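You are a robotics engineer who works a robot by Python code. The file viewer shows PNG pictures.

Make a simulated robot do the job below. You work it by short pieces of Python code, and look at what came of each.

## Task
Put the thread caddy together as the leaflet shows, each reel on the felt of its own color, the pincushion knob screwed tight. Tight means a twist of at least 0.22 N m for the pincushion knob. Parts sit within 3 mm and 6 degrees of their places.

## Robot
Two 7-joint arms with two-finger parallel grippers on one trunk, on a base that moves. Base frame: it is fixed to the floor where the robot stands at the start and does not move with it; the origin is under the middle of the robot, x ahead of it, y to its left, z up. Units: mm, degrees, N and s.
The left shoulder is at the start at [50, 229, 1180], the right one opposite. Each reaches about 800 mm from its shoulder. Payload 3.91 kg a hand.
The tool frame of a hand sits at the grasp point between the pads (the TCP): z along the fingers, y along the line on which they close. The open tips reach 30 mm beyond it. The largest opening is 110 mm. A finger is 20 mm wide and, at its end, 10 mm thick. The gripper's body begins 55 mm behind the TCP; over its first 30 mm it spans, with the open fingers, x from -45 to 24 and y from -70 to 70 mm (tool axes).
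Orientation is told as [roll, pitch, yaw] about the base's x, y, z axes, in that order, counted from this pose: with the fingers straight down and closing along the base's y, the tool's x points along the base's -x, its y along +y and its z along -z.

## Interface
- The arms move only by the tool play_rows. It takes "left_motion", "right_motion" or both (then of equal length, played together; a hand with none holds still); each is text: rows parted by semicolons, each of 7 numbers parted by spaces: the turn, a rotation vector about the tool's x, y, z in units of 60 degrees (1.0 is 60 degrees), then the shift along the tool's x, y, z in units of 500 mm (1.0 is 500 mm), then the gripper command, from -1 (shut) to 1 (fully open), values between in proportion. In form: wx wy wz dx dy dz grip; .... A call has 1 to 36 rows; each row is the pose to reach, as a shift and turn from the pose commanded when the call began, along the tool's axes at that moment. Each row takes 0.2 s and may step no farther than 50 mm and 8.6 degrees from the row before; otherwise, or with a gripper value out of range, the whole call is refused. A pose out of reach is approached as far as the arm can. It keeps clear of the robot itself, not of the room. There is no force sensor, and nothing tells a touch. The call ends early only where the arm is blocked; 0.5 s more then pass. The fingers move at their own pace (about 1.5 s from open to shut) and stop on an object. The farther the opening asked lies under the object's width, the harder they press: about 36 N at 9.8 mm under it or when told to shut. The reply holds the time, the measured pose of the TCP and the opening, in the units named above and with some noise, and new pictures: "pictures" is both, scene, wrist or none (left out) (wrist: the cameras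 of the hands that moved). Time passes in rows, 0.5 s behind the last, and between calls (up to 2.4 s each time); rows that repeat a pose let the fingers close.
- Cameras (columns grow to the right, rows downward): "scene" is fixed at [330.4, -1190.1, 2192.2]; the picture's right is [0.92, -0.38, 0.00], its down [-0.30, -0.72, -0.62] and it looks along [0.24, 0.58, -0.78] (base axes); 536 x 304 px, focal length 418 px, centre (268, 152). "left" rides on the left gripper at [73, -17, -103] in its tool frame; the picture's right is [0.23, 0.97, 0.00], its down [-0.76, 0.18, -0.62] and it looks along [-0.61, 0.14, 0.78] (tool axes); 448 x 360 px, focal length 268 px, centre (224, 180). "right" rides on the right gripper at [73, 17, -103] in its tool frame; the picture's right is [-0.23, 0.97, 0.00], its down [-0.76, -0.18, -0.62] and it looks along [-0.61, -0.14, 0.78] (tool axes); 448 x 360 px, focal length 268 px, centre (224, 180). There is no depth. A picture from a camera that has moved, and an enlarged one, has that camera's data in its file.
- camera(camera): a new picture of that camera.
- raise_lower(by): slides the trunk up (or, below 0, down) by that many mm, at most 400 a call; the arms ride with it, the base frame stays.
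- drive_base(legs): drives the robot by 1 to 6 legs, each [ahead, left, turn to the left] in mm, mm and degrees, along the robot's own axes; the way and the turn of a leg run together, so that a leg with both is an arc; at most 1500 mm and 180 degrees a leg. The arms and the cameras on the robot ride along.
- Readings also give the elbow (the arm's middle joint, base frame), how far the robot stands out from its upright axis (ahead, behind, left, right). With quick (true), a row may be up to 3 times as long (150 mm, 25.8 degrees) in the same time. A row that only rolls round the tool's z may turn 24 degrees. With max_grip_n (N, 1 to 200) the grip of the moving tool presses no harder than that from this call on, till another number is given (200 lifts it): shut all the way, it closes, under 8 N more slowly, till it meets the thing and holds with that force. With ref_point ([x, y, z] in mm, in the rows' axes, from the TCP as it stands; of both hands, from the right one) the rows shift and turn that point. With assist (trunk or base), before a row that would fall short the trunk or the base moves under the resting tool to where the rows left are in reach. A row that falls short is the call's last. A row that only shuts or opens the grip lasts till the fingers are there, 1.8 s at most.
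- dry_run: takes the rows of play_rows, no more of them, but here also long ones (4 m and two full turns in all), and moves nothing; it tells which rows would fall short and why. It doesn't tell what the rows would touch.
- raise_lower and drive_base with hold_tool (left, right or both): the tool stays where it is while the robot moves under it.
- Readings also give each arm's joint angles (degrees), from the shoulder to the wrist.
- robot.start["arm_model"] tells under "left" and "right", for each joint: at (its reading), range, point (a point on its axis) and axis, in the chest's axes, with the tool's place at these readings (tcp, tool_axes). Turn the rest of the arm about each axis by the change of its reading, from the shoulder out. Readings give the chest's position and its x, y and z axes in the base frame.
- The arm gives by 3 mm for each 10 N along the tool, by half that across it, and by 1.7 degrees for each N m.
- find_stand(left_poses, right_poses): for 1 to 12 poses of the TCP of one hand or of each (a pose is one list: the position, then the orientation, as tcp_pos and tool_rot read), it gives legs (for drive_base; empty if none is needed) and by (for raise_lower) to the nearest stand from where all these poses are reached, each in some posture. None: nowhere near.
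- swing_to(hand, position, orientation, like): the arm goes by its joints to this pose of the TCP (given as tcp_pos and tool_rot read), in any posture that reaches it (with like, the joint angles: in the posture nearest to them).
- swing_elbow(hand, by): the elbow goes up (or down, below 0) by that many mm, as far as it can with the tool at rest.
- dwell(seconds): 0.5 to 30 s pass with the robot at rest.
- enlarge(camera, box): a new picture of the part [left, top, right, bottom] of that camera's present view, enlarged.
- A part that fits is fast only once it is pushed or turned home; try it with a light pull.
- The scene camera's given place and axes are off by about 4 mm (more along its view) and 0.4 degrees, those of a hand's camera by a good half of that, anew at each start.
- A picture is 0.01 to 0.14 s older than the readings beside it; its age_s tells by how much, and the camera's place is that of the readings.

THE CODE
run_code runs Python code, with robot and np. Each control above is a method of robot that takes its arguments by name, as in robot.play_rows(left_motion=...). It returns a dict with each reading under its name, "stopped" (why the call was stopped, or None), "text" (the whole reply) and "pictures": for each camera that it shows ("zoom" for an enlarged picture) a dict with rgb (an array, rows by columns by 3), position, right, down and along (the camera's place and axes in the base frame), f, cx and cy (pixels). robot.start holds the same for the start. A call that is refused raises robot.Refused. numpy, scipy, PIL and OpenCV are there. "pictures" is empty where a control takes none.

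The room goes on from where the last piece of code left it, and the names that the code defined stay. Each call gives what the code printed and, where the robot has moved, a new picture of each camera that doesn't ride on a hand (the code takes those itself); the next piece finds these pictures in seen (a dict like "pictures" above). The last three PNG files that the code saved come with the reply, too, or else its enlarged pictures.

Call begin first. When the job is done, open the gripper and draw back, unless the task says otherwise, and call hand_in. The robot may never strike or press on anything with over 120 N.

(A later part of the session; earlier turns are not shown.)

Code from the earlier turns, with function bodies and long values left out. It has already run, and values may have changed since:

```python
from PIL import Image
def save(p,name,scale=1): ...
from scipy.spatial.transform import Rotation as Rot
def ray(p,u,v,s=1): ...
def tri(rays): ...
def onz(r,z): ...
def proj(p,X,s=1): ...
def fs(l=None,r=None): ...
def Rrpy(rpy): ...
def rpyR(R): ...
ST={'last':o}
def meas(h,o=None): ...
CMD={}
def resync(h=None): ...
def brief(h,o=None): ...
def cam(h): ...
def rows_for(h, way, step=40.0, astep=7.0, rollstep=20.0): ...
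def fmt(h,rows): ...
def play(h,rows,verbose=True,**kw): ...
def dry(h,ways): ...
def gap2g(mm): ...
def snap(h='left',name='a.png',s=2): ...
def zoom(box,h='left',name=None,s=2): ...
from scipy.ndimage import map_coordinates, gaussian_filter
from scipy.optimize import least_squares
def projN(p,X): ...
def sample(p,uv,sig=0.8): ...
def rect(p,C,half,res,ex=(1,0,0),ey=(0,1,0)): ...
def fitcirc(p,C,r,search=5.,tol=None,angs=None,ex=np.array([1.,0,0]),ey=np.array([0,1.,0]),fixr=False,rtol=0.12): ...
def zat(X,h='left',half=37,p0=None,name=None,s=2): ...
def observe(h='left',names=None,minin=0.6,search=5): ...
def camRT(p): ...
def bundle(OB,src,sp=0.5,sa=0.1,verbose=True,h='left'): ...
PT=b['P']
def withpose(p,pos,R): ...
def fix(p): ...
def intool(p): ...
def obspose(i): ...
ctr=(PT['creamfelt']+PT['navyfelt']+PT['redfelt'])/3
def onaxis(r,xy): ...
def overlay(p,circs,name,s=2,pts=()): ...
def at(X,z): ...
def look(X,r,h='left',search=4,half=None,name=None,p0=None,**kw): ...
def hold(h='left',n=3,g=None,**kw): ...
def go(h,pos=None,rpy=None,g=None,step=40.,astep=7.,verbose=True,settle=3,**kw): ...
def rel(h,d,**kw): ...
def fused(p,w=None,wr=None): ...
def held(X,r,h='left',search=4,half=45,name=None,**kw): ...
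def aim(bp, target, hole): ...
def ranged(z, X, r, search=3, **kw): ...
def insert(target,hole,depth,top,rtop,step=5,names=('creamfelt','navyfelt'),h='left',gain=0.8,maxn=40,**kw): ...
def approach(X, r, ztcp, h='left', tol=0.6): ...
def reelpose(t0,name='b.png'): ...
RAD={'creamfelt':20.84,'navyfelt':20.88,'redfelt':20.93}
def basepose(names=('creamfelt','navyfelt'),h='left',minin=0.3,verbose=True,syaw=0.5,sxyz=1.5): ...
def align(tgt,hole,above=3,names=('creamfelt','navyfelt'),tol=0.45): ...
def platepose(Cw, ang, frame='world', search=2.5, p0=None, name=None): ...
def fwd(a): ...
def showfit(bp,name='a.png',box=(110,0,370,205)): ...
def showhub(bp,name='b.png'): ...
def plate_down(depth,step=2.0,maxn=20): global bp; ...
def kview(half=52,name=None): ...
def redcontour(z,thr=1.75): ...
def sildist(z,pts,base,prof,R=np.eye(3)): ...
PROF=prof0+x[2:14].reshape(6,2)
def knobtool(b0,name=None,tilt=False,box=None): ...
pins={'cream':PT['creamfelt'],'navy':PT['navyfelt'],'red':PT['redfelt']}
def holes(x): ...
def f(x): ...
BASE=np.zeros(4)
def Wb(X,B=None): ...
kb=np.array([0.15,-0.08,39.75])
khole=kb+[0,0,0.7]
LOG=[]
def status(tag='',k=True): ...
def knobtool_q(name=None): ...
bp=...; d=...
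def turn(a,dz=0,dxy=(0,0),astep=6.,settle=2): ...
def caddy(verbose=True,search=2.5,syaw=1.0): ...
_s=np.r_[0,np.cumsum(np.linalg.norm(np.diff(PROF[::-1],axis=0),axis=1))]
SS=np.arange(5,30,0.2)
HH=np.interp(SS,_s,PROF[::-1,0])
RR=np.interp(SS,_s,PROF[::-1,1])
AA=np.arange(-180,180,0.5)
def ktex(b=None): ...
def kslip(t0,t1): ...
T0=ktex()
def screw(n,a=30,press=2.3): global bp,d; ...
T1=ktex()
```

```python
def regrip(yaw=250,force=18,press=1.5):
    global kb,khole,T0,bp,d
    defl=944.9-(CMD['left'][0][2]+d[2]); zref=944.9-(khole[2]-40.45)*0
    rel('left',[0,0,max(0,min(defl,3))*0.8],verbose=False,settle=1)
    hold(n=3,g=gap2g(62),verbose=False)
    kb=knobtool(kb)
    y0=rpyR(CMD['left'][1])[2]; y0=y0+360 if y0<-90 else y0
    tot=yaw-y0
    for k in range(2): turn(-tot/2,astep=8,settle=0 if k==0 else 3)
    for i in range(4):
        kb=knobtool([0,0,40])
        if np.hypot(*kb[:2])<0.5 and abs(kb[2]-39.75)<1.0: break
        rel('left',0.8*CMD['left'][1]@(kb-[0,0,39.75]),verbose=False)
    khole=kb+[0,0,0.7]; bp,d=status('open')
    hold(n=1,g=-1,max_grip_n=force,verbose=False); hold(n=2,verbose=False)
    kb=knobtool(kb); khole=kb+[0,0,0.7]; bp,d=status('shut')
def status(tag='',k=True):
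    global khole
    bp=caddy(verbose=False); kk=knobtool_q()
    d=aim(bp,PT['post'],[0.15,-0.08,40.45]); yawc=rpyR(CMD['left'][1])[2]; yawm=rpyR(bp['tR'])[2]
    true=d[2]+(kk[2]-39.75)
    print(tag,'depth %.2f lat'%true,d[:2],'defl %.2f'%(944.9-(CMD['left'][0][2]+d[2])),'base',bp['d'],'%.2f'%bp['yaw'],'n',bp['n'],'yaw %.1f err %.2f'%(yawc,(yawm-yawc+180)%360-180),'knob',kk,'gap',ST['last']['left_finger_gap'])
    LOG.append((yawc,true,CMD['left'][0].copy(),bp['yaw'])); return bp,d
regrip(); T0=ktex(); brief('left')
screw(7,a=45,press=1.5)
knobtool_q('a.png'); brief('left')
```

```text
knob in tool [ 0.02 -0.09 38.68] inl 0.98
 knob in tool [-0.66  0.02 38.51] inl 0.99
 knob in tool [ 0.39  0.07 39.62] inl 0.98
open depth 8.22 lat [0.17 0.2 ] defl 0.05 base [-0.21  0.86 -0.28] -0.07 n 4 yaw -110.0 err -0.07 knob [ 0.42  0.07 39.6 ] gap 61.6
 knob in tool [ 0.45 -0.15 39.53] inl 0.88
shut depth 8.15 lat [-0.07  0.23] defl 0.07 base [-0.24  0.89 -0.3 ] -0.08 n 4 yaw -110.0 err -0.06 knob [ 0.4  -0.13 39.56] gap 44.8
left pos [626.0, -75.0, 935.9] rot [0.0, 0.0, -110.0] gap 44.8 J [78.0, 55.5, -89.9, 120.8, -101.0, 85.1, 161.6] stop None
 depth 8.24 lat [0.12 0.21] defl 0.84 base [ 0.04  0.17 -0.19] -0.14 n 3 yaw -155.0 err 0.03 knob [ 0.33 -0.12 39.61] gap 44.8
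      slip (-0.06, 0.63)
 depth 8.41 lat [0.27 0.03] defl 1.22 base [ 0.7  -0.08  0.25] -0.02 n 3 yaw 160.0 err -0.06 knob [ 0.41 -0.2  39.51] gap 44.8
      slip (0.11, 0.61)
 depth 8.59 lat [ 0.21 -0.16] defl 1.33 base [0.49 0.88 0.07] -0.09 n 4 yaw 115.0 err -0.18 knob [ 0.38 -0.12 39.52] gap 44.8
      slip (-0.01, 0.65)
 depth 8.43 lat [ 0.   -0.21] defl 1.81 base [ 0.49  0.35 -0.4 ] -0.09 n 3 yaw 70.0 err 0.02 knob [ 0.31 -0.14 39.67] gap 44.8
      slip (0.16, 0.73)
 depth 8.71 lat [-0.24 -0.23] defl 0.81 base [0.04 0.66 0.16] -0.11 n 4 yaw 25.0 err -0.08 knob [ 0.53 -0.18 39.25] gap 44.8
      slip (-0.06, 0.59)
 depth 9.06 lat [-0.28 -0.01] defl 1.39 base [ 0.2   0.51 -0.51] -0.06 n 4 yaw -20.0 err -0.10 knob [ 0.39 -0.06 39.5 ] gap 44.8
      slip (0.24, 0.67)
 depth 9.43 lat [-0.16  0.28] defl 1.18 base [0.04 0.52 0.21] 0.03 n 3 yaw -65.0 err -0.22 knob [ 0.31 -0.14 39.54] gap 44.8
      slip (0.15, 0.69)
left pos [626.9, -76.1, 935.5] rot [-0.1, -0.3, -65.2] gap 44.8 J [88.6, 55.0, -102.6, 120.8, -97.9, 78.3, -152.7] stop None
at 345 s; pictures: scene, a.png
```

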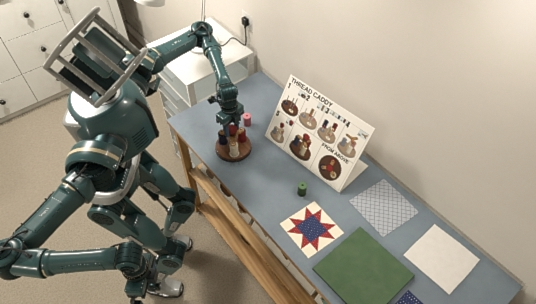

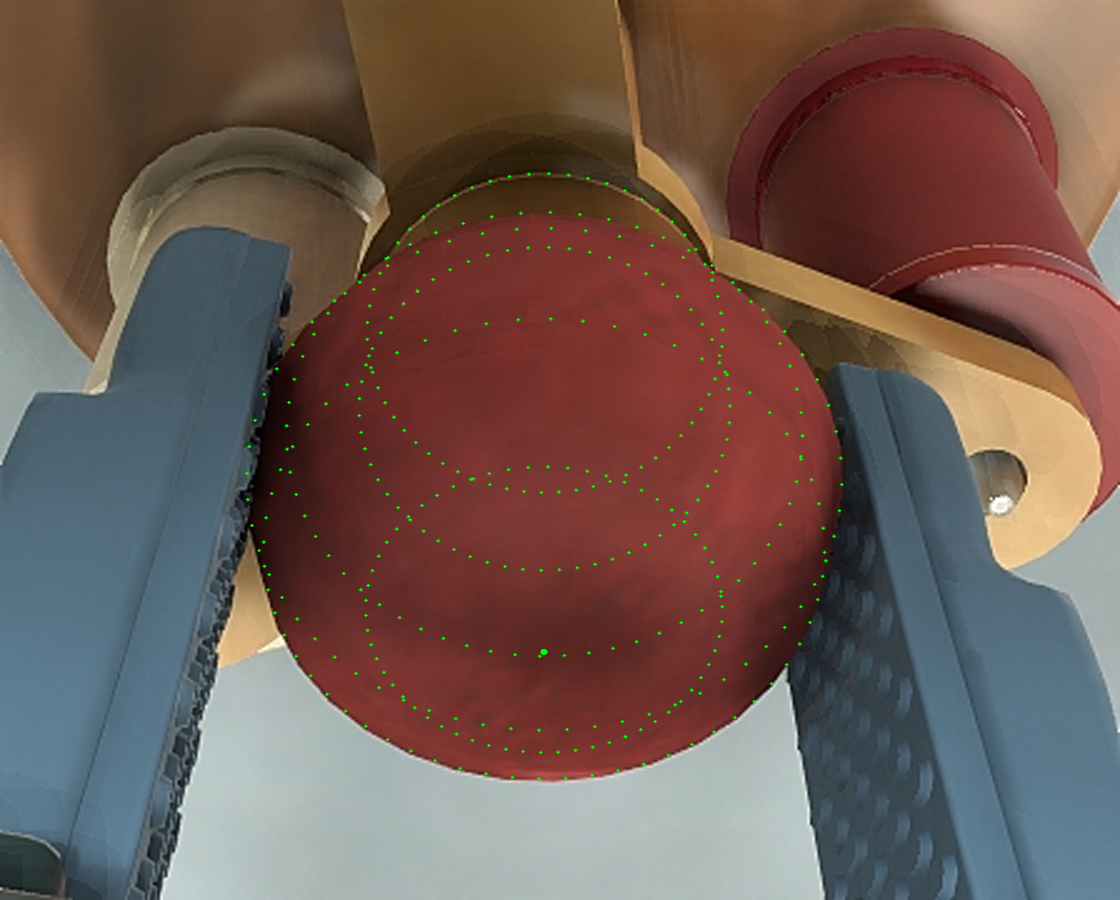

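```python
regrip(); T0=ktex(); brief('left')
screw(14,a=22.5,press=1.5)
knobtool_q('a.png'); brief('left')
```

```text
knob in tool [-1.16 -0.16 40.6 ] inl 0.99
 knob in tool [-0.27 -0.02 39.93] inl 0.99
open depth 9.27 lat [-0.13 -0.32] defl 0.75 base [-0.37 -0.06 -0.09] -0.09 n 4 yaw -110.0 err -0.27 knob [-0.24 -0.02 39.9 ] gap 61.7
 knob in tool [-0.3  -0.14 40.05] inl 0.88
shut depth 9.34 lat [-0.29 -0.27] defl 0.83 base [0.36 0.75 0.58] -0.04 n 4 yaw -110.0 err 0.29 knob [-0.28 -0.14 40.05] gap 45.5
left pos [626.0, -74.9, 936.0] rot [0.2, -0.2, -109.7] gap 45.5 J [76.3, 55.7, -88.4, 120.8, -101.7, 85.4, 161.6] stop None
 depth 9.25 lat [-0.41 -0.19] defl 1.54 base [-0.5   0.1   0.32] 0.00 n 4 yaw -132.5 err 0.10 knob [-0.3  -0.13 40.  ] gap 45.5
      slip (0.14, 0.64)
 depth 8.93 lat [-0.53 -0.18] defl 1.91 base [ 0.57 -0.01 -0.32] -0.07 n 3 yaw -155.0 err -0.07 knob [-0.36 -0.11 40.09] gap 45.5
      slip (-0.12, 0.62)
 depth 9.66 lat [-0.43  0.13] defl 0.78 base [-0.02  0.4   0.28] 0.06 n 2 yaw -177.5 err 0.13 knob [-0.37 -0.1  40.1 ] gap 45.5
      slip (-0.04, 0.6)
 depth 9.60 lat [-0.43  0.34] defl 1.39 base [ 0.19  0.91 -0.34] 0.04 n 3 yaw 160.0 err 0.21 knob [-0.26 -0.21 39.93] gap 45.5
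      slip (0.01, 0.58)
 depth 9.71 lat [-0.29  0.49] defl 1.46 base [ 0.23  0.66 -0.33] -0.08 n 4 yaw 137.5 err 0.09 knob [-0.29 -0.13 39.99] gap 45.5
      slip (-0.08, 0.67)
 depth 9.60 lat [-0.08  0.59] defl 1.46 base [ 0.05  1.16 -0.22] -0.05 n 4 yaw 115.0 err 0.36 knob [-0.22 -0.15 39.85] gap 45.5
      slip (-0.07, 0.65)
 depth 9.73 lat [0.03 0.52] defl 1.37 base [-0.11  0.27  0.07] -0.06 n 4 yaw 92.5 err 0.13 knob [-0.19 -0.14 39.85] gap 45.5
      slip (-0.0, 0.64)
 depth 9.52 lat [0.08 0.41] defl 1.84 base [-0.59  0.15 -0.59] -0.03 n 3 yaw 70.0 err 0.03 knob [-0.3  -0.12 39.98] gap 45.5
      slip (0.12, 0.75)
 depth 9.76 lat [0.28 0.33] defl 1.10 base [-0.49  0.18 -0.16] -0.01 n 3 yaw 47.5 err 0.01 knob [-0.24 -0.09 39.82] gap 45.5
      slip (0.14, 0.6)
 depth 9.75 lat [0.32 0.13] defl 1.14 base [-0.    0.45 -0.29] -0.10 n 4 yaw 25.0 err 0.23 knob [-0.03 -0.22 39.45] gap 45.5
      slip (0.0, 0.58)
 depth 10.10 lat [0.32 0.  ] defl 1.46 base [ 0.18  0.27 -0.09] 0.03 n 4 yaw 2.5 err 0.13 knob [-0.23 -0.15 39.76] gap 45.5
      slip (-0.05, 0.68)
 depth 10.26 lat [ 0.23 -0.1 ] defl 1.36 base [-0.22 -0.75  0.81] -0.04 n 4 yaw -20.0 err -0.09 knob [-0.23 -0.08 39.78] gap 45.5
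      slip (0.03, 0.64)
 depth 10.05 lat [ 0.36 -0.25] defl 1.65 base [ 0.29 -0.28 -0.15] 0.04 n 3 yaw -42.5 err -0.16 knob [-0.27 -0.05 39.72] gap 45.5
      slip (-0.01, 0.7)
 depth 10.08 lat [ 0.19 -0.39] defl 1.56 base [-0.44 -0.26 -0.53] 0.01 n 3 yaw -65.0 err 0.01 knob [-0.33 -0.1  39.8 ] gap 45.5
      slip (-0.05, 0.7)
left pos [625.8, -76.4, 934.4] rot [-0.1, -0.2, -64.9] gap 45.5 J [87.3, 54.9, -102.3, 120.5, -98.9, 78.2, -152.4] stop None
at 376 s; pictures: scene, a.png
```

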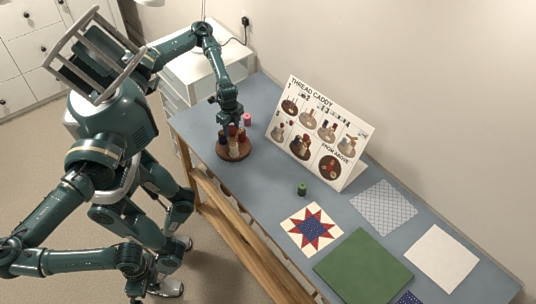

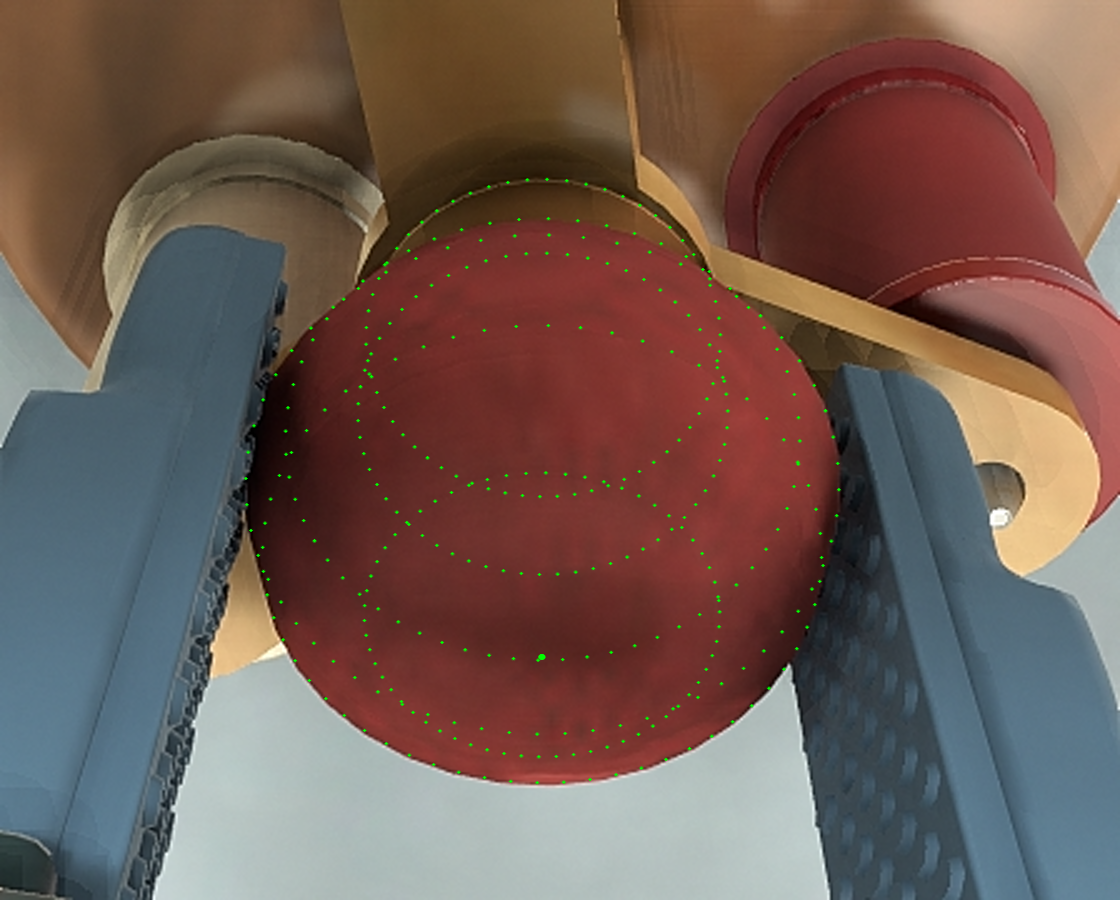

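```python
regrip(); T0=ktex(); brief('left')
def screw(n,a=30,press=2.3):
    global bp,d
    for i in range(n):
        defl=944.9-(CMD['left'][0][2]+d[2])
        turn(a,dz=float(np.clip(defl-press,-0.8,0.8)),dxy=0.4*np.clip(d[:2],-1,1),astep=5)
        bp,d=status(); sl=kslip(T0,ktex()); print('      slip',sl)
        yerr=(rpyR(bp['tR'])[2]-rpyR(CMD['left'][1])[2]+180)%360-180
        if abs(bp['yaw']-BASE[3])>0.7 or yerr>0.55 or np.hypot(*d[:2])>2 or bp['n']<2 or ST['last']['stopped'] or (abs(sl[0])>1.5 and sl[1]>0.25) or sl[1]<0.3: print('halt'); break
screw(21,a=15,press=2.5)
knobtool_q('a.png'); brief('left')
```

```text
knob in tool [-0.4  -0.09 38.73] inl 0.99
 knob in tool [-0.68 -0.06 40.05] inl 0.97
 knob in tool [ 0.34 -0.12 39.98] inl 0.99
open depth 10.33 lat [0.05 0.19] defl 0.46 base [0.53 0.39 0.05] -0.13 n 4 yaw -110.0 err -0.14 knob [ 0.34 -0.12 39.96] gap 62.2
 knob in tool [ 0.42 -0.14 39.9 ] inl 0.82
shut depth 10.36 lat [-0.01  0.22] defl 0.46 base [0.48 0.42 0.05] -0.13 n 4 yaw -110.0 err -0.14 knob [ 0.35 -0.1  39.99] gap 45.4
left pos [626.3, -75.3, 934.9] rot [0.0, -0.1, -110.2] gap 45.4 J [76.5, 55.5, -88.6, 120.6, -101.5, 85.4, 161.3] stop None
 depth 10.45 lat [0.11 0.29] defl 1.21 base [0.07 0.31 0.45] -0.10 n 4 yaw -125.0 err 0.06 knob [ 0.29 -0.09 40.04] gap 45.4
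      slip (0.18, 0.58)
 depth 10.44 lat [0.09 0.22] defl 1.99 base [0.99 0.5  0.12] -0.12 n 4 yaw -140.0 err -0.11 knob [ 0.26 -0.08 40.  ] gap 45.4
      slip (-0.22, 0.63)
 depth 10.23 lat [-0.07  0.  ] defl 2.65 base [ 0.04 -0.32  0.33] -0.03 n 2 yaw -155.0 err -0.09 knob [ 0.23 -0.05 39.95] gap 45.4
      slip (-0.1, 0.62)
 depth 10.64 lat [0.06 0.14] defl 2.06 base [0.23 1.19 0.54] -0.08 n 4 yaw -170.0 err -0.16 knob [ 0.23 -0.08 39.91] gap 45.4
      slip (-0.04, 0.56)
 depth 10.64 lat [0.12 0.19] defl 2.50 base [0.03 0.78 0.  ] -0.10 n 4 yaw 175.0 err 0.02 knob [ 0.24 -0.18 39.91] gap 45.4
      slip (0.01, 0.64)
 depth 10.77 lat [0.16 0.11] defl 2.24 base [0.16 0.55 0.49] -0.16 n 3 yaw 160.0 err -0.19 knob [ 0.32 -0.18 39.78] gap 45.4
      slip (-0.04, 0.61)
 depth 10.48 lat [0.08 0.18] defl 2.60 base [ 1.04  0.71 -0.14] -0.12 n 4 yaw 145.0 err -0.21 knob [ 0.38 -0.21 39.6 ] gap 45.4
      slip (-0.33, 0.67)
 depth 10.77 lat [ 0.1  -0.01] defl 2.35 base [-0.58  0.28  0.24] -0.08 n 4 yaw 130.0 err -0.09 knob [ 0.32 -0.05 39.73] gap 45.4
      slip (-0.21, 0.65)
 depth 10.69 lat [ 0.17 -0.03] defl 2.43 base [-0.27 -0.06 -0.34] -0.06 n 4 yaw 115.0 err -0.10 knob [ 0.39 -0.1  39.58] gap 45.4
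      slip (-0.36, 0.65)
 depth 10.77 lat [ 0.06 -0.16] defl 2.40 base [-0.53  0.39 -0.12] -0.08 n 4 yaw 100.0 err -0.15 knob [ 0.4  -0.09 39.57] gap 45.4
      slip (-0.32, 0.65)
 depth 10.51 lat [ 0.   -0.03] defl 2.74 base [-0.34  0.15 -0.61] -0.08 n 4 yaw 85.0 err 0.02 knob [ 0.43 -0.13 39.54] gap 45.4
      slip (-0.68, 0.59)
 depth 10.80 lat [-0.03 -0.25] defl 2.34 base [-0.32  0.13 -0.95] 0.03 n 4 yaw 70.0 err 0.17 knob [ 0.33 -0.08 39.67] gap 45.4
      slip (-0.36, 0.72)
 depth 11.49 lat [-0.11 -0.37] defl 1.72 base [-0.18  0.21 -0.55] -0.14 n 2 yaw 55.0 err 0.15 knob [ 0.38 -0.1  39.58] gap 45.4
      slip (-0.45, 0.53)
 depth 10.92 lat [-0.21 -0.25] defl 2.74 base [-0.57  0.69 -0.25] -0.12 n 4 yaw 40.0 err 0.11 knob [ 0.51 -0.14 39.25] gap 45.4
      slip (-0.4, 0.48)
 depth 10.97 lat [-0.29 -0.15] defl 2.33 base [-0.07 -0.3  -0.71] -0.18 n 4 yaw 25.0 err -0.02 knob [ 0.5  -0.16 39.14] gap 45.0
      slip (-0.57, 0.53)
 depth 11.16 lat [-0.24 -0.05] defl 2.46 base [-0.04 -0.19 -0.28] -0.10 n 4 yaw 10.0 err -0.01 knob [ 0.37 -0.11 39.28] gap 45.0
      slip (-0.63, 0.52)
 depth 11.16 lat [-0.16  0.04] defl 2.40 base [-0.5   0.36  0.21] -0.08 n 4 yaw -5.0 err -0.12 knob [ 0.35 -0.11 39.19] gap 45.0
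      slip (-0.75, 0.53)
 depth 11.13 lat [-0.11  0.01] defl 2.41 base [0.13 0.47 0.11] -0.13 n 4 yaw -20.0 err 0.08 knob [ 0.32 -0.08 39.07] gap 45.0
      slip (-0.45, 0.47)
 depth 11.00 lat [-0.07  0.09] defl 2.64 base [ 0.69 -0.64 -0.15] -0.02 n 4 yaw -35.0 err -0.02 knob [ 0.31 -0.04 39.08] gap 45.0
      slip (-0.91, 0.47)
 depth 11.32 lat [-0.12  0.05] defl 2.25 base [ 0.05  0.18 -0.43] -0.10 n 3 yaw -50.0 err 0.04 knob [ 0.25 -0.1  39.15] gap 45.0
      slip (-0.48, 0.46)
 depth 11.27 lat [-0.07  0.11] defl 2.53 base [-0.45  0.06 -0.15] -0.09 n 3 yaw -65.0 err -0.00 knob [ 0.21 -0.13 39.14] gap 45.0
      slip (-0.77, 0.38)
left pos [625.5, -75.0, 932.2] rot [0.0, -0.3, -64.9] gap 45.0 J [87.0, 55.0, -102.2, 120.4, -99.2, 77.9, -152.4] stop None
at 412 s; pictures: scene, a.png
```

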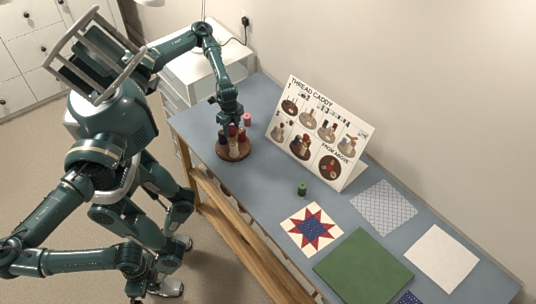

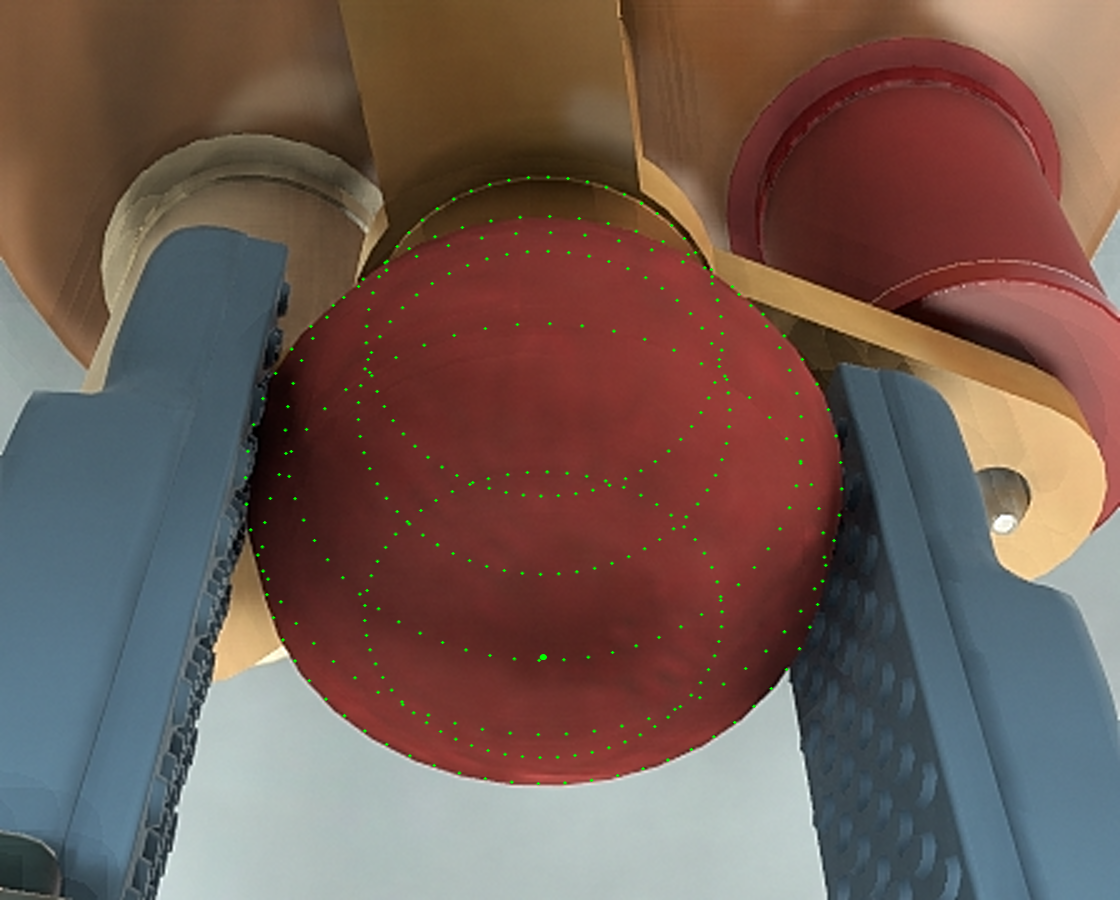

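```python
regrip(); T0=ktex(); brief('left')
screw(2,a=5,press=2.5)
screw(28,a=10,press=2.5)
knobtool_q('a.png'); brief('left'); v=snap(name='b.png')
```

```text
knob in tool [-0.9   0.32 38.46] inl 0.99
 knob in tool [-0.6   0.33 39.58] inl 0.98
 knob in tool [-0.42  0.33 39.43] inl 0.97
 knob in tool [-0.49  0.33 39.51] inl 0.99
 knob in tool [ 0.69 -0.64 39.48] inl 0.99
open depth 11.48 lat [0.58 0.25] defl 0.94 base [0.04 0.04 0.13] -0.16 n 4 yaw -110.0 err 0.02 knob [ 0.52  0.32 40.57] gap 62.1
 knob in tool [ 0.5  -0.14 40.58] inl 0.85
shut depth 11.51 lat [0.1  0.41] defl 0.90 base [0.02 0.05 0.19] -0.16 n 4 yaw -110.0 err 0.03 knob [ 0.52 -0.13 40.57] gap 43.2
left pos [626.7, -76.7, 934.0] rot [0.0, 0.0, -109.9] gap 43.2 J [76.1, 55.5, -88.8, 120.6, -102.0, 85.0, 161.5] stop None
 depth 11.41 lat [0.09 0.44] defl 1.70 base [ 0.18 -0.12  0.08] -0.13 n 4 yaw -115.0 err 0.11 knob [ 0.56 -0.16 40.47] gap 43.2
      slip (0.31, 0.73)
 depth 11.47 lat [0.15 0.45] defl 2.50 base [ 0.11 -0.18  0.2 ] -0.09 n 4 yaw -120.0 err 0.26 knob [ 0.52 -0.15 40.52] gap 43.2
      slip (0.29, 0.58)
 depth 11.45 lat [0.13 0.36] defl 2.49 base [ 0.39 -0.14 -0.03] -0.04 n 4 yaw -130.0 err 0.31 knob [ 0.47 -0.11 40.5 ] gap 43.2
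      slip (0.22, 0.62)
 depth 11.55 lat [0.18 0.35] defl 2.47 base [0.22 0.04 0.56] -0.10 n 4 yaw -140.0 err 0.24 knob [ 0.42 -0.13 40.56] gap 43.2
      slip (-0.19, 0.63)
 depth 11.53 lat [0.24 0.28] defl 2.64 base [-0.35 -0.35 -0.27] -0.19 n 2 yaw -150.0 err 0.11 knob [ 0.33 -0.11 40.68] gap 43.2
      slip (-0.14, 0.6)
 depth 11.49 lat [0.25 0.13] defl 2.45 base [ 0.46 -0.34 -0.22] 0.01 n 3 yaw -160.0 err 0.16 knob [ 0.39 -0.12 40.59] gap 43.2
      slip (-0.05, 0.6)
 depth 11.61 lat [0.26 0.13] defl 2.41 base [-0.24 -0.18 -0.29] -0.04 n 4 yaw -170.0 err 0.06 knob [ 0.36 -0.1  40.63] gap 43.2
      slip (-0.09, 0.58)
 depth 11.82 lat [0.32 0.12] defl 2.29 base [ 0.34  0.47 -0.17] -0.09 n 4 yaw 180.0 err -0.09 knob [ 0.36 -0.12 40.63] gap 43.2
      slip (-0.05, 0.62)
 depth 11.88 lat [0.36 0.07] defl 2.35 base [ 0.41 -0.05 -0.08] -0.07 n 4 yaw 170.0 err 0.27 knob [ 0.42 -0.17 40.54] gap 43.2
      slip (0.13, 0.64)
 depth 11.78 lat [0.36 0.  ] defl 2.50 base [0.8  0.03 0.2 ] -0.02 n 3 yaw 160.0 err 0.28 knob [ 0.49 -0.19 40.44] gap 43.2
      slip (0.03, 0.58)
 depth 11.71 lat [ 0.35 -0.04] defl 2.48 base [ 0.54 -0.64 -0.4 ] -0.10 n 4 yaw 150.0 err 0.16 knob [ 0.52 -0.19 40.35] gap 43.2
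      slip (-0.09, 0.62)
 depth 11.79 lat [ 0.33 -0.11] defl 2.43 base [ 0.22 -0.46 -0.1 ] -0.07 n 4 yaw 140.0 err 0.14 knob [ 0.51 -0.16 40.36] gap 43.2
      slip (-0.13, 0.65)
 depth 11.87 lat [ 0.29 -0.14] defl 2.54 base [-0.11  0.22 -0.33] -0.09 n 4 yaw 130.0 err 0.11 knob [ 0.4  -0.09 40.48] gap 43.2
      slip (0.01, 0.66)
 depth 11.75 lat [ 0.24 -0.16] defl 2.43 base [-0.12 -0.74  0.04] -0.08 n 4 yaw 120.0 err -0.03 knob [ 0.51 -0.13 40.3 ] gap 43.2
      slip (-0.14, 0.65)
 depth 11.90 lat [ 0.21 -0.17] defl 2.45 base [-0.34  0.12  0.56] -0.20 n 4 yaw 110.0 err 0.22 knob [ 0.46 -0.11 40.4 ] gap 43.2
      slip (-0.14, 0.62)
 depth 11.97 lat [ 0.13 -0.22] defl 2.49 base [-0.08 -0.11 -0.4 ] -0.28 n 4 yaw 100.0 err -0.00 knob [ 0.47 -0.11 40.45] gap 43.2
      slip (0.0, 0.65)
 depth 12.38 lat [-0.16 -0.22] defl 2.03 base [-0.31  0.29  0.38] -0.22 n 4 yaw 90.0 err -0.02 knob [ 0.48 -0.08 40.39] gap 43.2
      slip (-0.06, 0.65)
 depth 12.63 lat [-0.28 -0.35] defl 2.31 base [-1.05 -0.43  0.45] -0.57 n 4 yaw 80.0 err 0.11 knob [ 0.44 -0.12 40.45] gap 43.2
      slip (-0.32, 0.65)
 depth 12.36 lat [-0.37 -0.24] defl 2.81 base [-0.96 -0.44  0.04] -0.64 n 3 yaw 70.0 err 0.39 knob [ 0.39 -0.09 40.49] gap 43.2
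      slip (-0.01, 0.75)
 depth 10.50 lat [-0.51  0.22] defl 4.33 base [-0.86  0.05 -1.41] -0.45 n 3 yaw 60.0 err 0.19 knob [ 0.39 -0.12 40.46] gap 43.2
      slip (-0.09, 0.57)
 depth 11.97 lat [-0.04 -0.18] defl 1.94 base [-0.32 -0.05 -0.28] -1.30 n 3 yaw 50.0 err 0.33 knob [ 0.45 -0.13 40.34] gap 43.2
      slip (-0.13, 0.59)
halt
left pos [625.6, -75.6, 932.9] rot [-0.2, 0.0, 50.4] gap 43.2 J [83.6, 55.2, -98.1, 120.4, -100.1, 80.3, -37.4] stop None
at 447 s; pictures: scene, a.png, b.png
```

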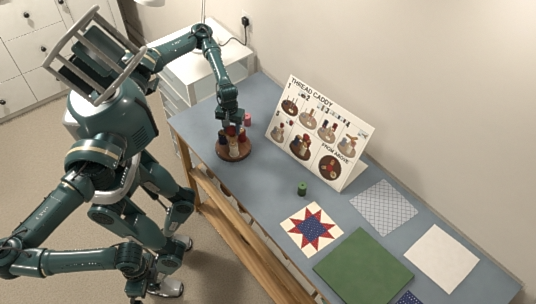

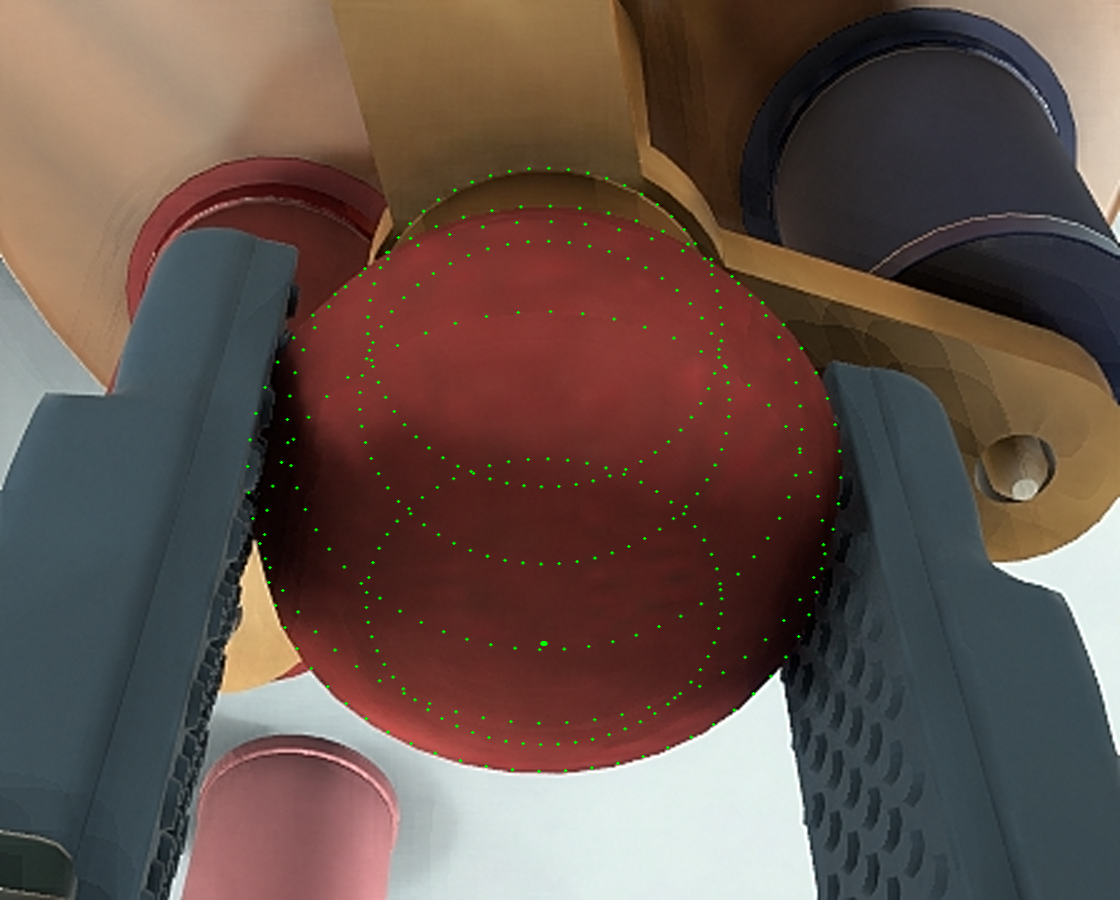

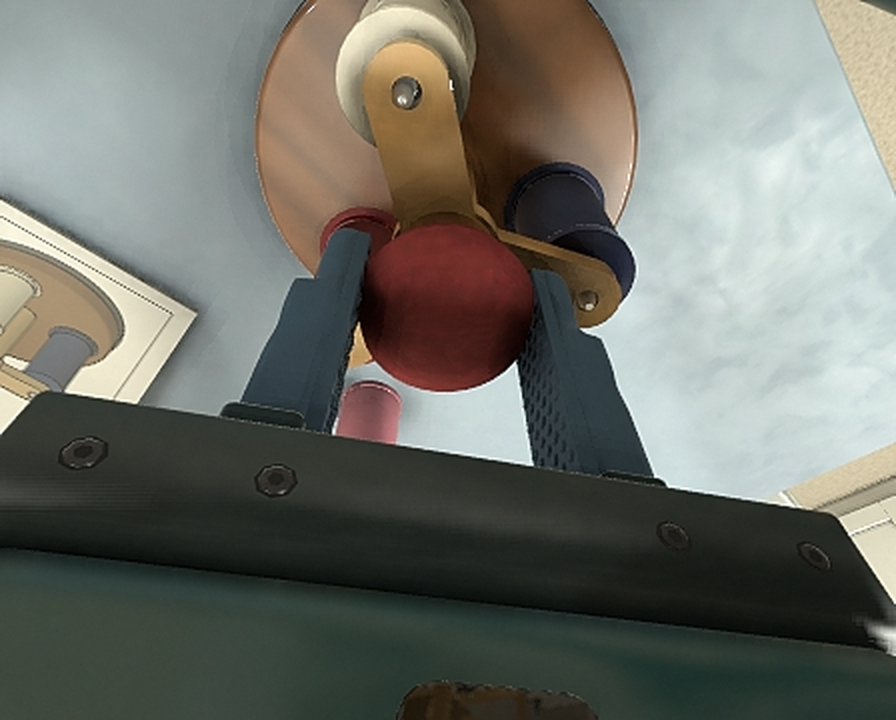

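```python
def feats(names,search=3,minin=0.25):
    p0=cam('left'); p0['tcp']=meas('left'); p0['cmd']=CMD['left']; p0['h']='left'; q0=fix(p0); out={}
    for n in names:
        c,z=look(Wb(PT[n]),RAD[n],p0=p0,search=search,rtol=0.02)
        if c and c['inl']>minin:
            a=np.degrees(np.arctan2(*(c['C']-ctr)[1::-1])-np.arctan2(*(PT[n]-ctr)[1::-1]))
            print(n,c['C']-PT[n],'r %.2f inl %.2f  turn %.2f'%(c['r'],c['inl'],a)); out[n]=c
    return out,q0
RAD['pink']=3.77
o_,q0=feats([k+t for t in ('felt','hole') for k in pins])
z=withpose(zoom([110,0,340,185]),*q0['tool'])
overlay(z,[(PT[k+t],RAD[k+t]) for t in ('felt','hole') for k in pins],'a.png',2.5,pts=[at(P,896) for P in pins.values()])
```

```text
creamfelt [-0.3 -0.1  0. ] r 21.10 inl 0.36  turn -0.33
navyfelt [-0.38 -0.16  0.  ] r 20.92 inl 0.63  turn 0.46
redfelt [-0.47  0.06  0.  ] r 21.25 inl 0.59  turn 0.24
creamhole [-1.41  0.18  0.  ] r 3.84 inl 0.57  turn -1.71
navyhole [0.46 0.56 0.  ] r 3.83 inl 0.69  turn -0.88
redhole [-2.38  2.97  0.  ] r 3.92 inl 0.26  turn 4.50
at 447 s; pictures: a.png
```

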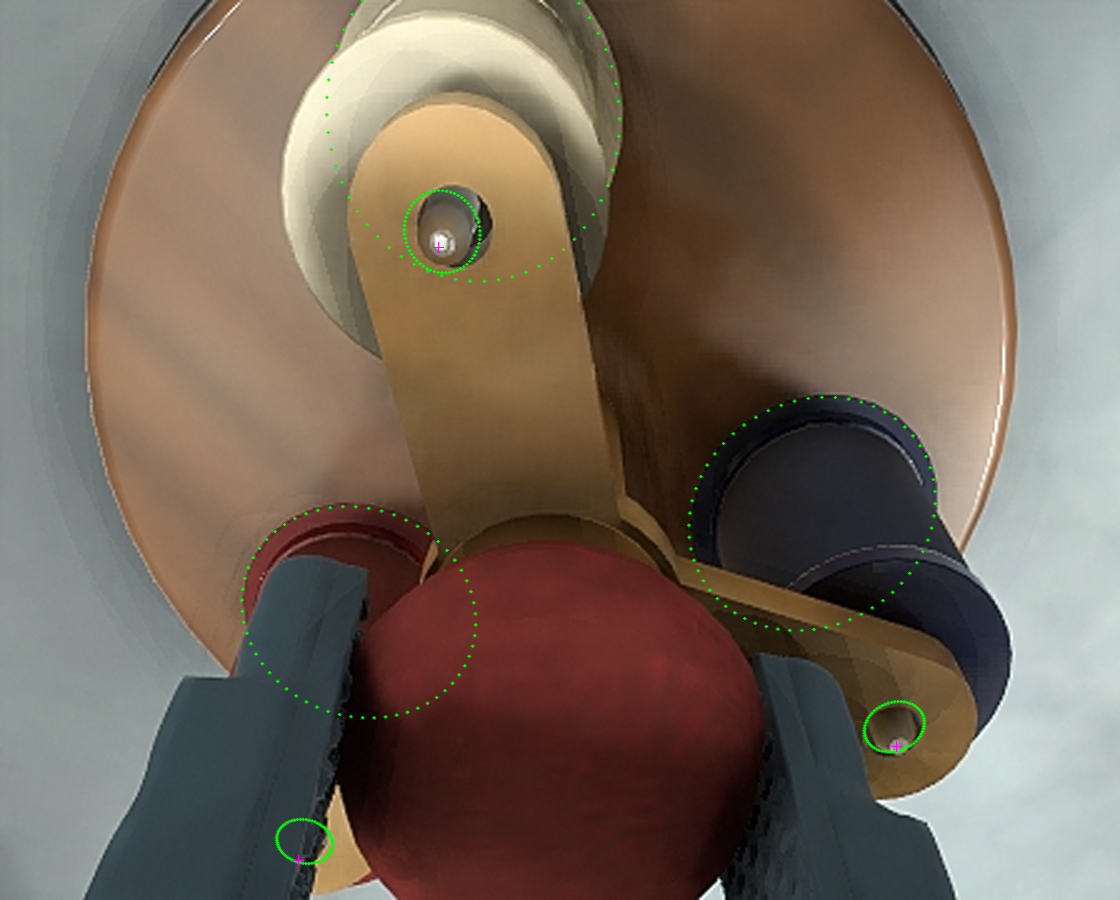

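```python
A_=np.array([PT['creamhole'][:2],PT['navyhole'][:2]]); B_=np.array([o_['creamhole']['C'][:2],o_['navyhole']['C'][:2]])+[0.38,0.1]
ang=np.arctan2(*(B_[1]-B_[0])[::-1])-np.arctan2(*(A_[1]-A_[0])[::-1]); R2=np.array([[np.cos(ang),-np.sin(ang)],[np.sin(ang),np.cos(ang)]]); print(np.degrees(ang))
for k in pins: PT[k+'hole']=np.r_[R2@(PT[k+'hole'][:2]-A_.mean(0))+B_.mean(0),PT[k+'hole'][2]]
hold(n=2,max_grip_n=12,verbose=False)
bp,d=status(); T0=ktex()
def tighten(n,a=4,press=2.0,stop=0.9):
    global bp,d
    for i in range(n):
        defl=944.9-(CMD['left'][0][2]+d[2])
        turn(a,dz=float(np.clip(0.5*(defl-press),-0.5,0.5)),dxy=0.2*np.clip(d[:2],-1,1),astep=2)
        bp,d=status(); sl=kslip(T0,ktex())
        yc=rpyR(CMD['left'][1])[2]; yerr=(rpyR(bp['tR'])[2]-yc+180)%360-180
        print('      slip',sl,'tcp yaw err %.2f'%((ST['last']['left_tool_rot'][2]-yc+180)%360-180),'yaw vs base %.2f'%(yerr-bp['yaw']))
        if abs(bp['yaw']-BASE[3])>0.9 or yerr>stop or bp['n']<2 or ST['last']['stopped'] or abs(sl[0])>2.5 or sl[1]<0.3: print('halt'); break
tighten(12)
```

```text
-1.3442322496513135
 depth 11.88 lat [-0.08 -0.11] defl 1.97 base [-0.13 -0.   -0.4 ] -0.07 n 4 yaw 50.0 err 0.00 knob [ 0.5  -0.11 40.29] gap 43.5
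 depth 11.94 lat [ 0.09 -0.13] defl 1.52 base [-0.13  1.   -0.95] -0.11 n 4 yaw 46.0 err 0.23 knob [ 0.42 -0.14 39.89] gap 43.5
      slip (-0.6, 0.75) tcp yaw err 0.30 yaw vs base 0.34
 depth 11.51 lat [-0.02  0.04] defl 2.19 base [ 0.12  0.84 -1.18] 0.16 n 3 yaw 42.0 err 0.35 knob [ 0.45 -0.15 39.88] gap 43.5
      slip (-0.52, 0.67) tcp yaw err 0.40 yaw vs base 0.20
 depth 11.91 lat [ 0.05 -0.05] defl 1.59 base [-0.12  0.52 -0.75] -0.22 n 4 yaw 38.0 err 0.40 knob [ 0.47 -0.13 39.78] gap 43.5
      slip (-0.52, 0.54) tcp yaw err 0.50 yaw vs base 0.61
 depth 11.94 lat [0.13 0.01] defl 1.65 base [-0.45  0.89 -1.03] -0.23 n 4 yaw 34.0 err 0.59 knob [ 0.31 -0.17 39.67] gap 43.6
      slip (-0.82, 0.36) tcp yaw err 0.60 yaw vs base 0.82
 depth 11.85 lat [0.13 0.04] defl 1.80 base [-0.17  0.12 -1.16] -0.33 n 4 yaw 30.0 err 0.44 knob [ 0.36 -0.16 39.54] gap 43.6
      slip (-1.04, 0.45) tcp yaw err 0.50 yaw vs base 0.77
 depth 12.07 lat [0.   0.07] defl 1.59 base [-0.21  1.13 -0.78] -0.32 n 4 yaw 26.0 err 0.72 knob [ 0.41 -0.2  39.46] gap 43.6
      slip (-1.2, 0.46) tcp yaw err 0.80 yaw vs base 1.05
 depth 11.94 lat [0.13 0.13] defl 1.76 base [-0.63  0.57 -1.  ] -0.53 n 4 yaw 22.0 err 0.42 knob [ 0.47 -0.25 39.29] gap 43.7
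      slip (-1.14, 0.46) tcp yaw err 0.40 yaw vs base 0.95
 depth 12.03 lat [0.16 0.21] defl 1.92 base [-0.11  0.8  -0.67] -0.49 n 4 yaw 18.0 err 0.55 knob [ 0.42 -0.17 39.42] gap 43.7
      slip (-1.26, 0.41) tcp yaw err 0.60 yaw vs base 1.04
 depth 12.03 lat [0.16 0.24] defl 1.96 base [ 0.1   0.92 -0.62] -0.51 n 4 yaw 14.0 err 0.48 knob [ 0.4  -0.16 39.42] gap 43.7
      slip (-1.34, 0.41) tcp yaw err 0.50 yaw vs base 0.99
 depth 12.01 lat [0.16 0.28] defl 2.01 base [-0.3   1.25 -0.83] -0.60 n 4 yaw 10.0 err 0.71 knob [ 0.39 -0.16 39.44] gap 43.7
      slip (-1.12, 0.39) tcp yaw err 0.80 yaw vs base 1.31
 depth 12.12 lat [0.16 0.35] defl 1.92 base [0.61 0.18 0.6 ] -0.59 n 4 yaw 6.0 err 0.80 knob [ 0.29 -0.13 39.46] gap 43.7
      slip (-1.04, 0.34) tcp yaw err 0.90 yaw vs base 1.39
 depth 12.02 lat [0.12 0.37] defl 1.74 base [ 0.74  0.78 -0.22] -0.54 n 4 yaw 2.0 err 0.74 knob [ 0.6  -0.15 39.14] gap 44.2
      slip (-3.01, 0.48) tcp yaw err 0.80 yaw vs base 1.28
halt
at 458 s; pictures: scene, 2041_zoom.png, 2042_zoom.png, 2043_zoom.png
```

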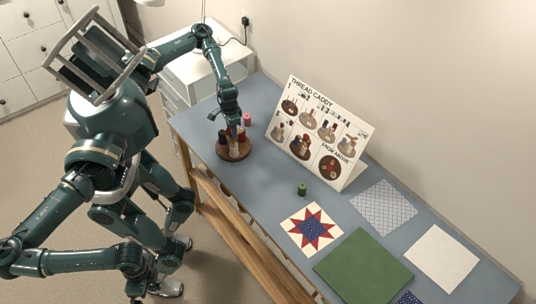

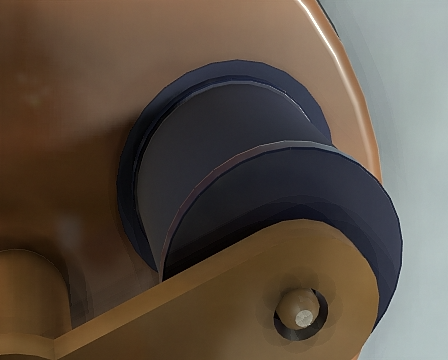

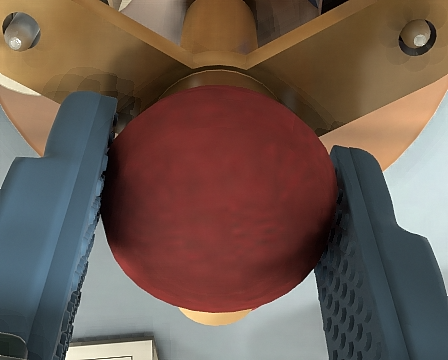

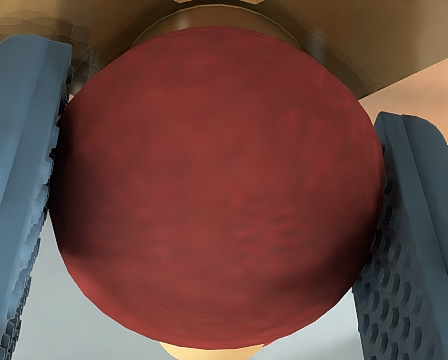

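```python
def yawnow():
    bp=caddy(verbose=False); yc=rpyR(CMD['left'][1])[2]
    e=(rpyR(bp['tR'])[2]-yc+180)%360-180
    print('yaw err fused %.2f  tcp %.2f  vs base %.2f  base yaw %.2f'%(e,(ST['last']['left_tool_rot'][2]-yc+180)%360-180,e-bp['yaw'],bp['yaw']),'J',ST['last']['left_joint angles'])
Ta=ktex(); yawnow()
turn(3,astep=1.5); yawnow(); Tb=ktex(); print('slip in this step',kslip(Ta,Tb),'gap',ST['last']['left_finger_gap'])
hold(n=4,g=gap2g(62),verbose=False); yawnow(); Tc=ktex(); print('knob vs hand on release',kslip(Tb,Tc))
hold(n=3,verbose=False); yawnow()
knobtool(kb,'a.png')
```

```text
yaw err fused 0.74  tcp 0.80  vs base 1.28  base yaw -0.54 J [84.0, 55.3, -98.8, 120.1, -99.7, 79.6, -85.4]
yaw err fused 0.57  tcp 0.70  vs base 1.15  base yaw -0.57 J [84.1, 55.3, -98.9, 120.2, -99.8, 79.6, -88.4]
slip in this step (-0.24, 0.87) gap 44.3
yaw err fused 0.06  tcp 0.10  vs base 0.59  base yaw -0.53 J [84.1, 55.0, -99.1, 120.1, -100.0, 80.0, -88.7]
knob vs hand on release (-2.27, 0.59)
yaw err fused 0.06  tcp 0.10  vs base 0.59  base yaw -0.53 J [84.1, 55.0, -99.1, 120.1, -100.0, 80.0, -88.7]
 knob in tool [ 0.83 -0.95 38.31] inl 0.94
at 461 s; pictures: scene, a.png
```

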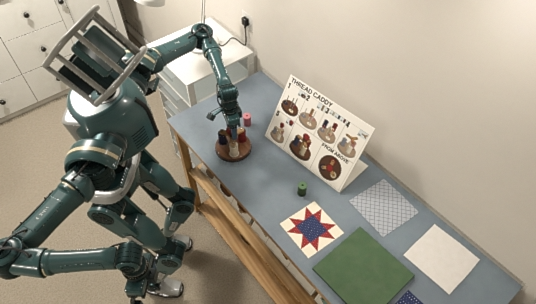

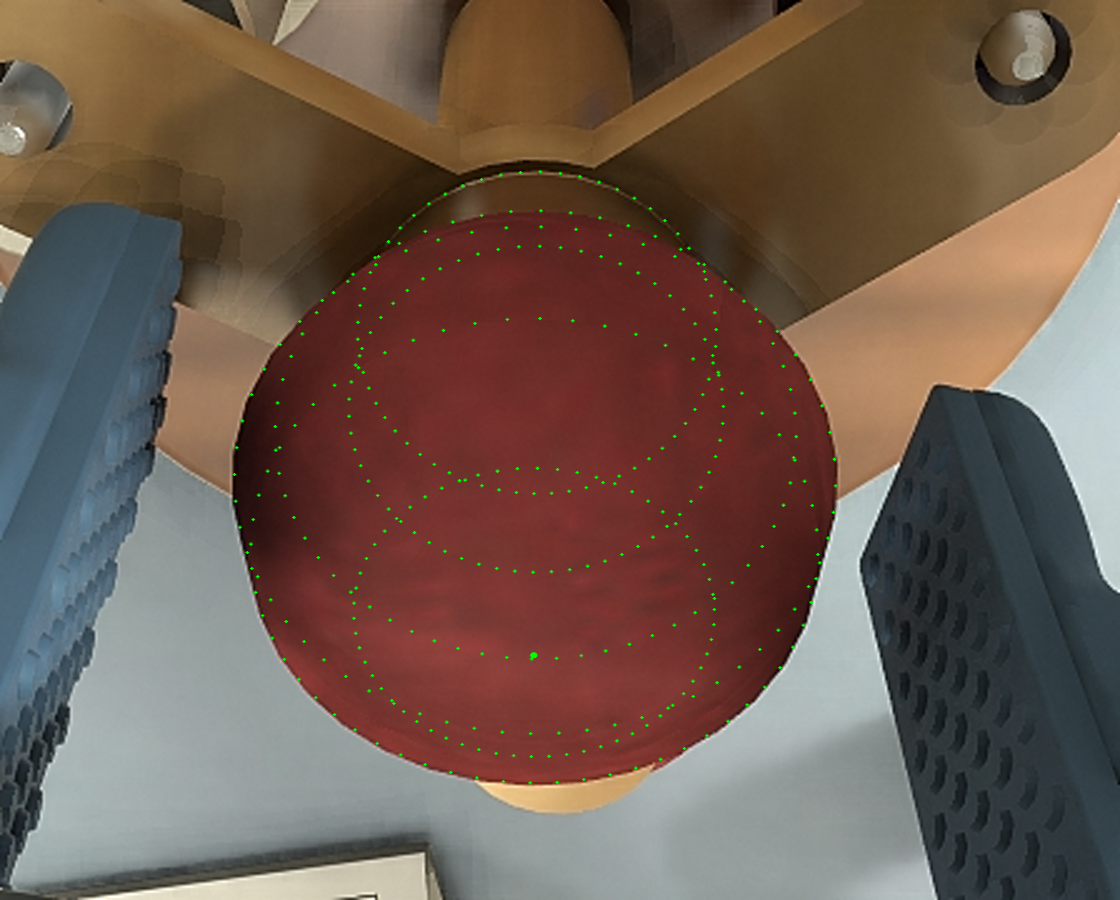

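```python
rel('left',[0,0,1.2],verbose=False)
turn(-18,settle=3)
for i in range(4):
    kb=knobtool([0,0,40])
    if np.hypot(*kb[:2])<0.45 and abs(kb[2]-39.75)<1.0: break
    rel('left',0.7*CMD['left'][1]@(kb-[0,0,39.75]),verbose=False)
yawnow()
hold(n=1,g=-1,max_grip_n=15,verbose=False); hold(n=2,verbose=False); kb=knobtool(kb)
bp,d=status(); defl=944.9-(CMD['left'][0][2]+d[2]); rel('left',[0,0,float(np.clip(defl-2.2,-2.2,0))],verbose=False)
yawnow(); T0=ktex()
for i in range(6):
    turn(2,astep=1); yawnow(); print('   slip',kslip(T0,ktex()),'gap',ST['last']['left_finger_gap'])
bp,d=status()
```

```text
knob in tool [ 0.8  -0.38 38.66] inl 0.92
 knob in tool [ 0.77 -0.34 39.85] inl 0.89
 knob in tool [ 0.1  -0.25 39.77] inl 0.90
yaw err fused -0.22  tcp -0.10  vs base 0.34  base yaw -0.56 J [83.1, 55.0, -97.6, 120.2, -100.1, 80.8, -70.9]
 knob in tool [ 0.13 -0.05 39.86] inl 0.79
 depth 12.15 lat [0.42 0.11] defl 0.26 base [ 0.57  0.1  -0.62] -0.57 n 4 yaw 17.0 err -0.22 knob [ 0.21 -0.1  39.67] gap 45.6
yaw err fused -0.22  tcp -0.10  vs base 0.34  base yaw -0.56 J [83.1, 55.0, -97.6, 120.2, -100.1, 80.8, -70.9]
yaw err fused 0.25  tcp 0.40  vs base 0.81  base yaw -0.56 J [83.1, 54.9, -97.6, 120.2, -100.2, 80.9, -72.4]
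   slip (-0.91, 0.83) gap 45.2
yaw err fused 0.22  tcp 0.30  vs base 0.98  base yaw -0.76 J [83.0, 55.0, -97.6, 120.2, -100.1, 80.7, -74.4]
   slip (-2.0, 0.56) gap 44.9
yaw err fused 0.26  tcp 0.30  vs base 0.75  base yaw -0.49 J [83.0, 54.8, -97.7, 120.1, -100.1, 80.8, -76.4]
   slip (0.17, 0.25) gap 44.6
yaw err fused 0.21  tcp 0.20  vs base 0.75  base yaw -0.53 J [83.0, 55.0, -97.7, 120.4, -100.4, 80.5, -78.3]
   slip (4.77, 0.19) gap 44.4
yaw err fused 0.06  tcp 0.10  vs base 0.63  base yaw -0.57 J [83.0, 55.0, -97.8, 120.5, -100.5, 80.5, -80.4]
   slip (5.98, 0.15) gap 44.3
yaw err fused 0.21  tcp 0.30  vs base 0.76  base yaw -0.54 J [83.0, 55.0, -97.8, 120.5, -100.5, 80.5, -82.3]
   slip (7.89, 0.14) gap 43.8
 depth 12.24 lat [1.33 0.31] defl 1.00 base [ 0.25  0.59 -0.18] -0.54 n 4 yaw 5.0 err 0.21 knob [-0.94 -0.11 38.57] gap 43.8
at 473 s; pictures: scene, 2146_zoom.png, 2147_zoom.png, 2148_zoom.png
```

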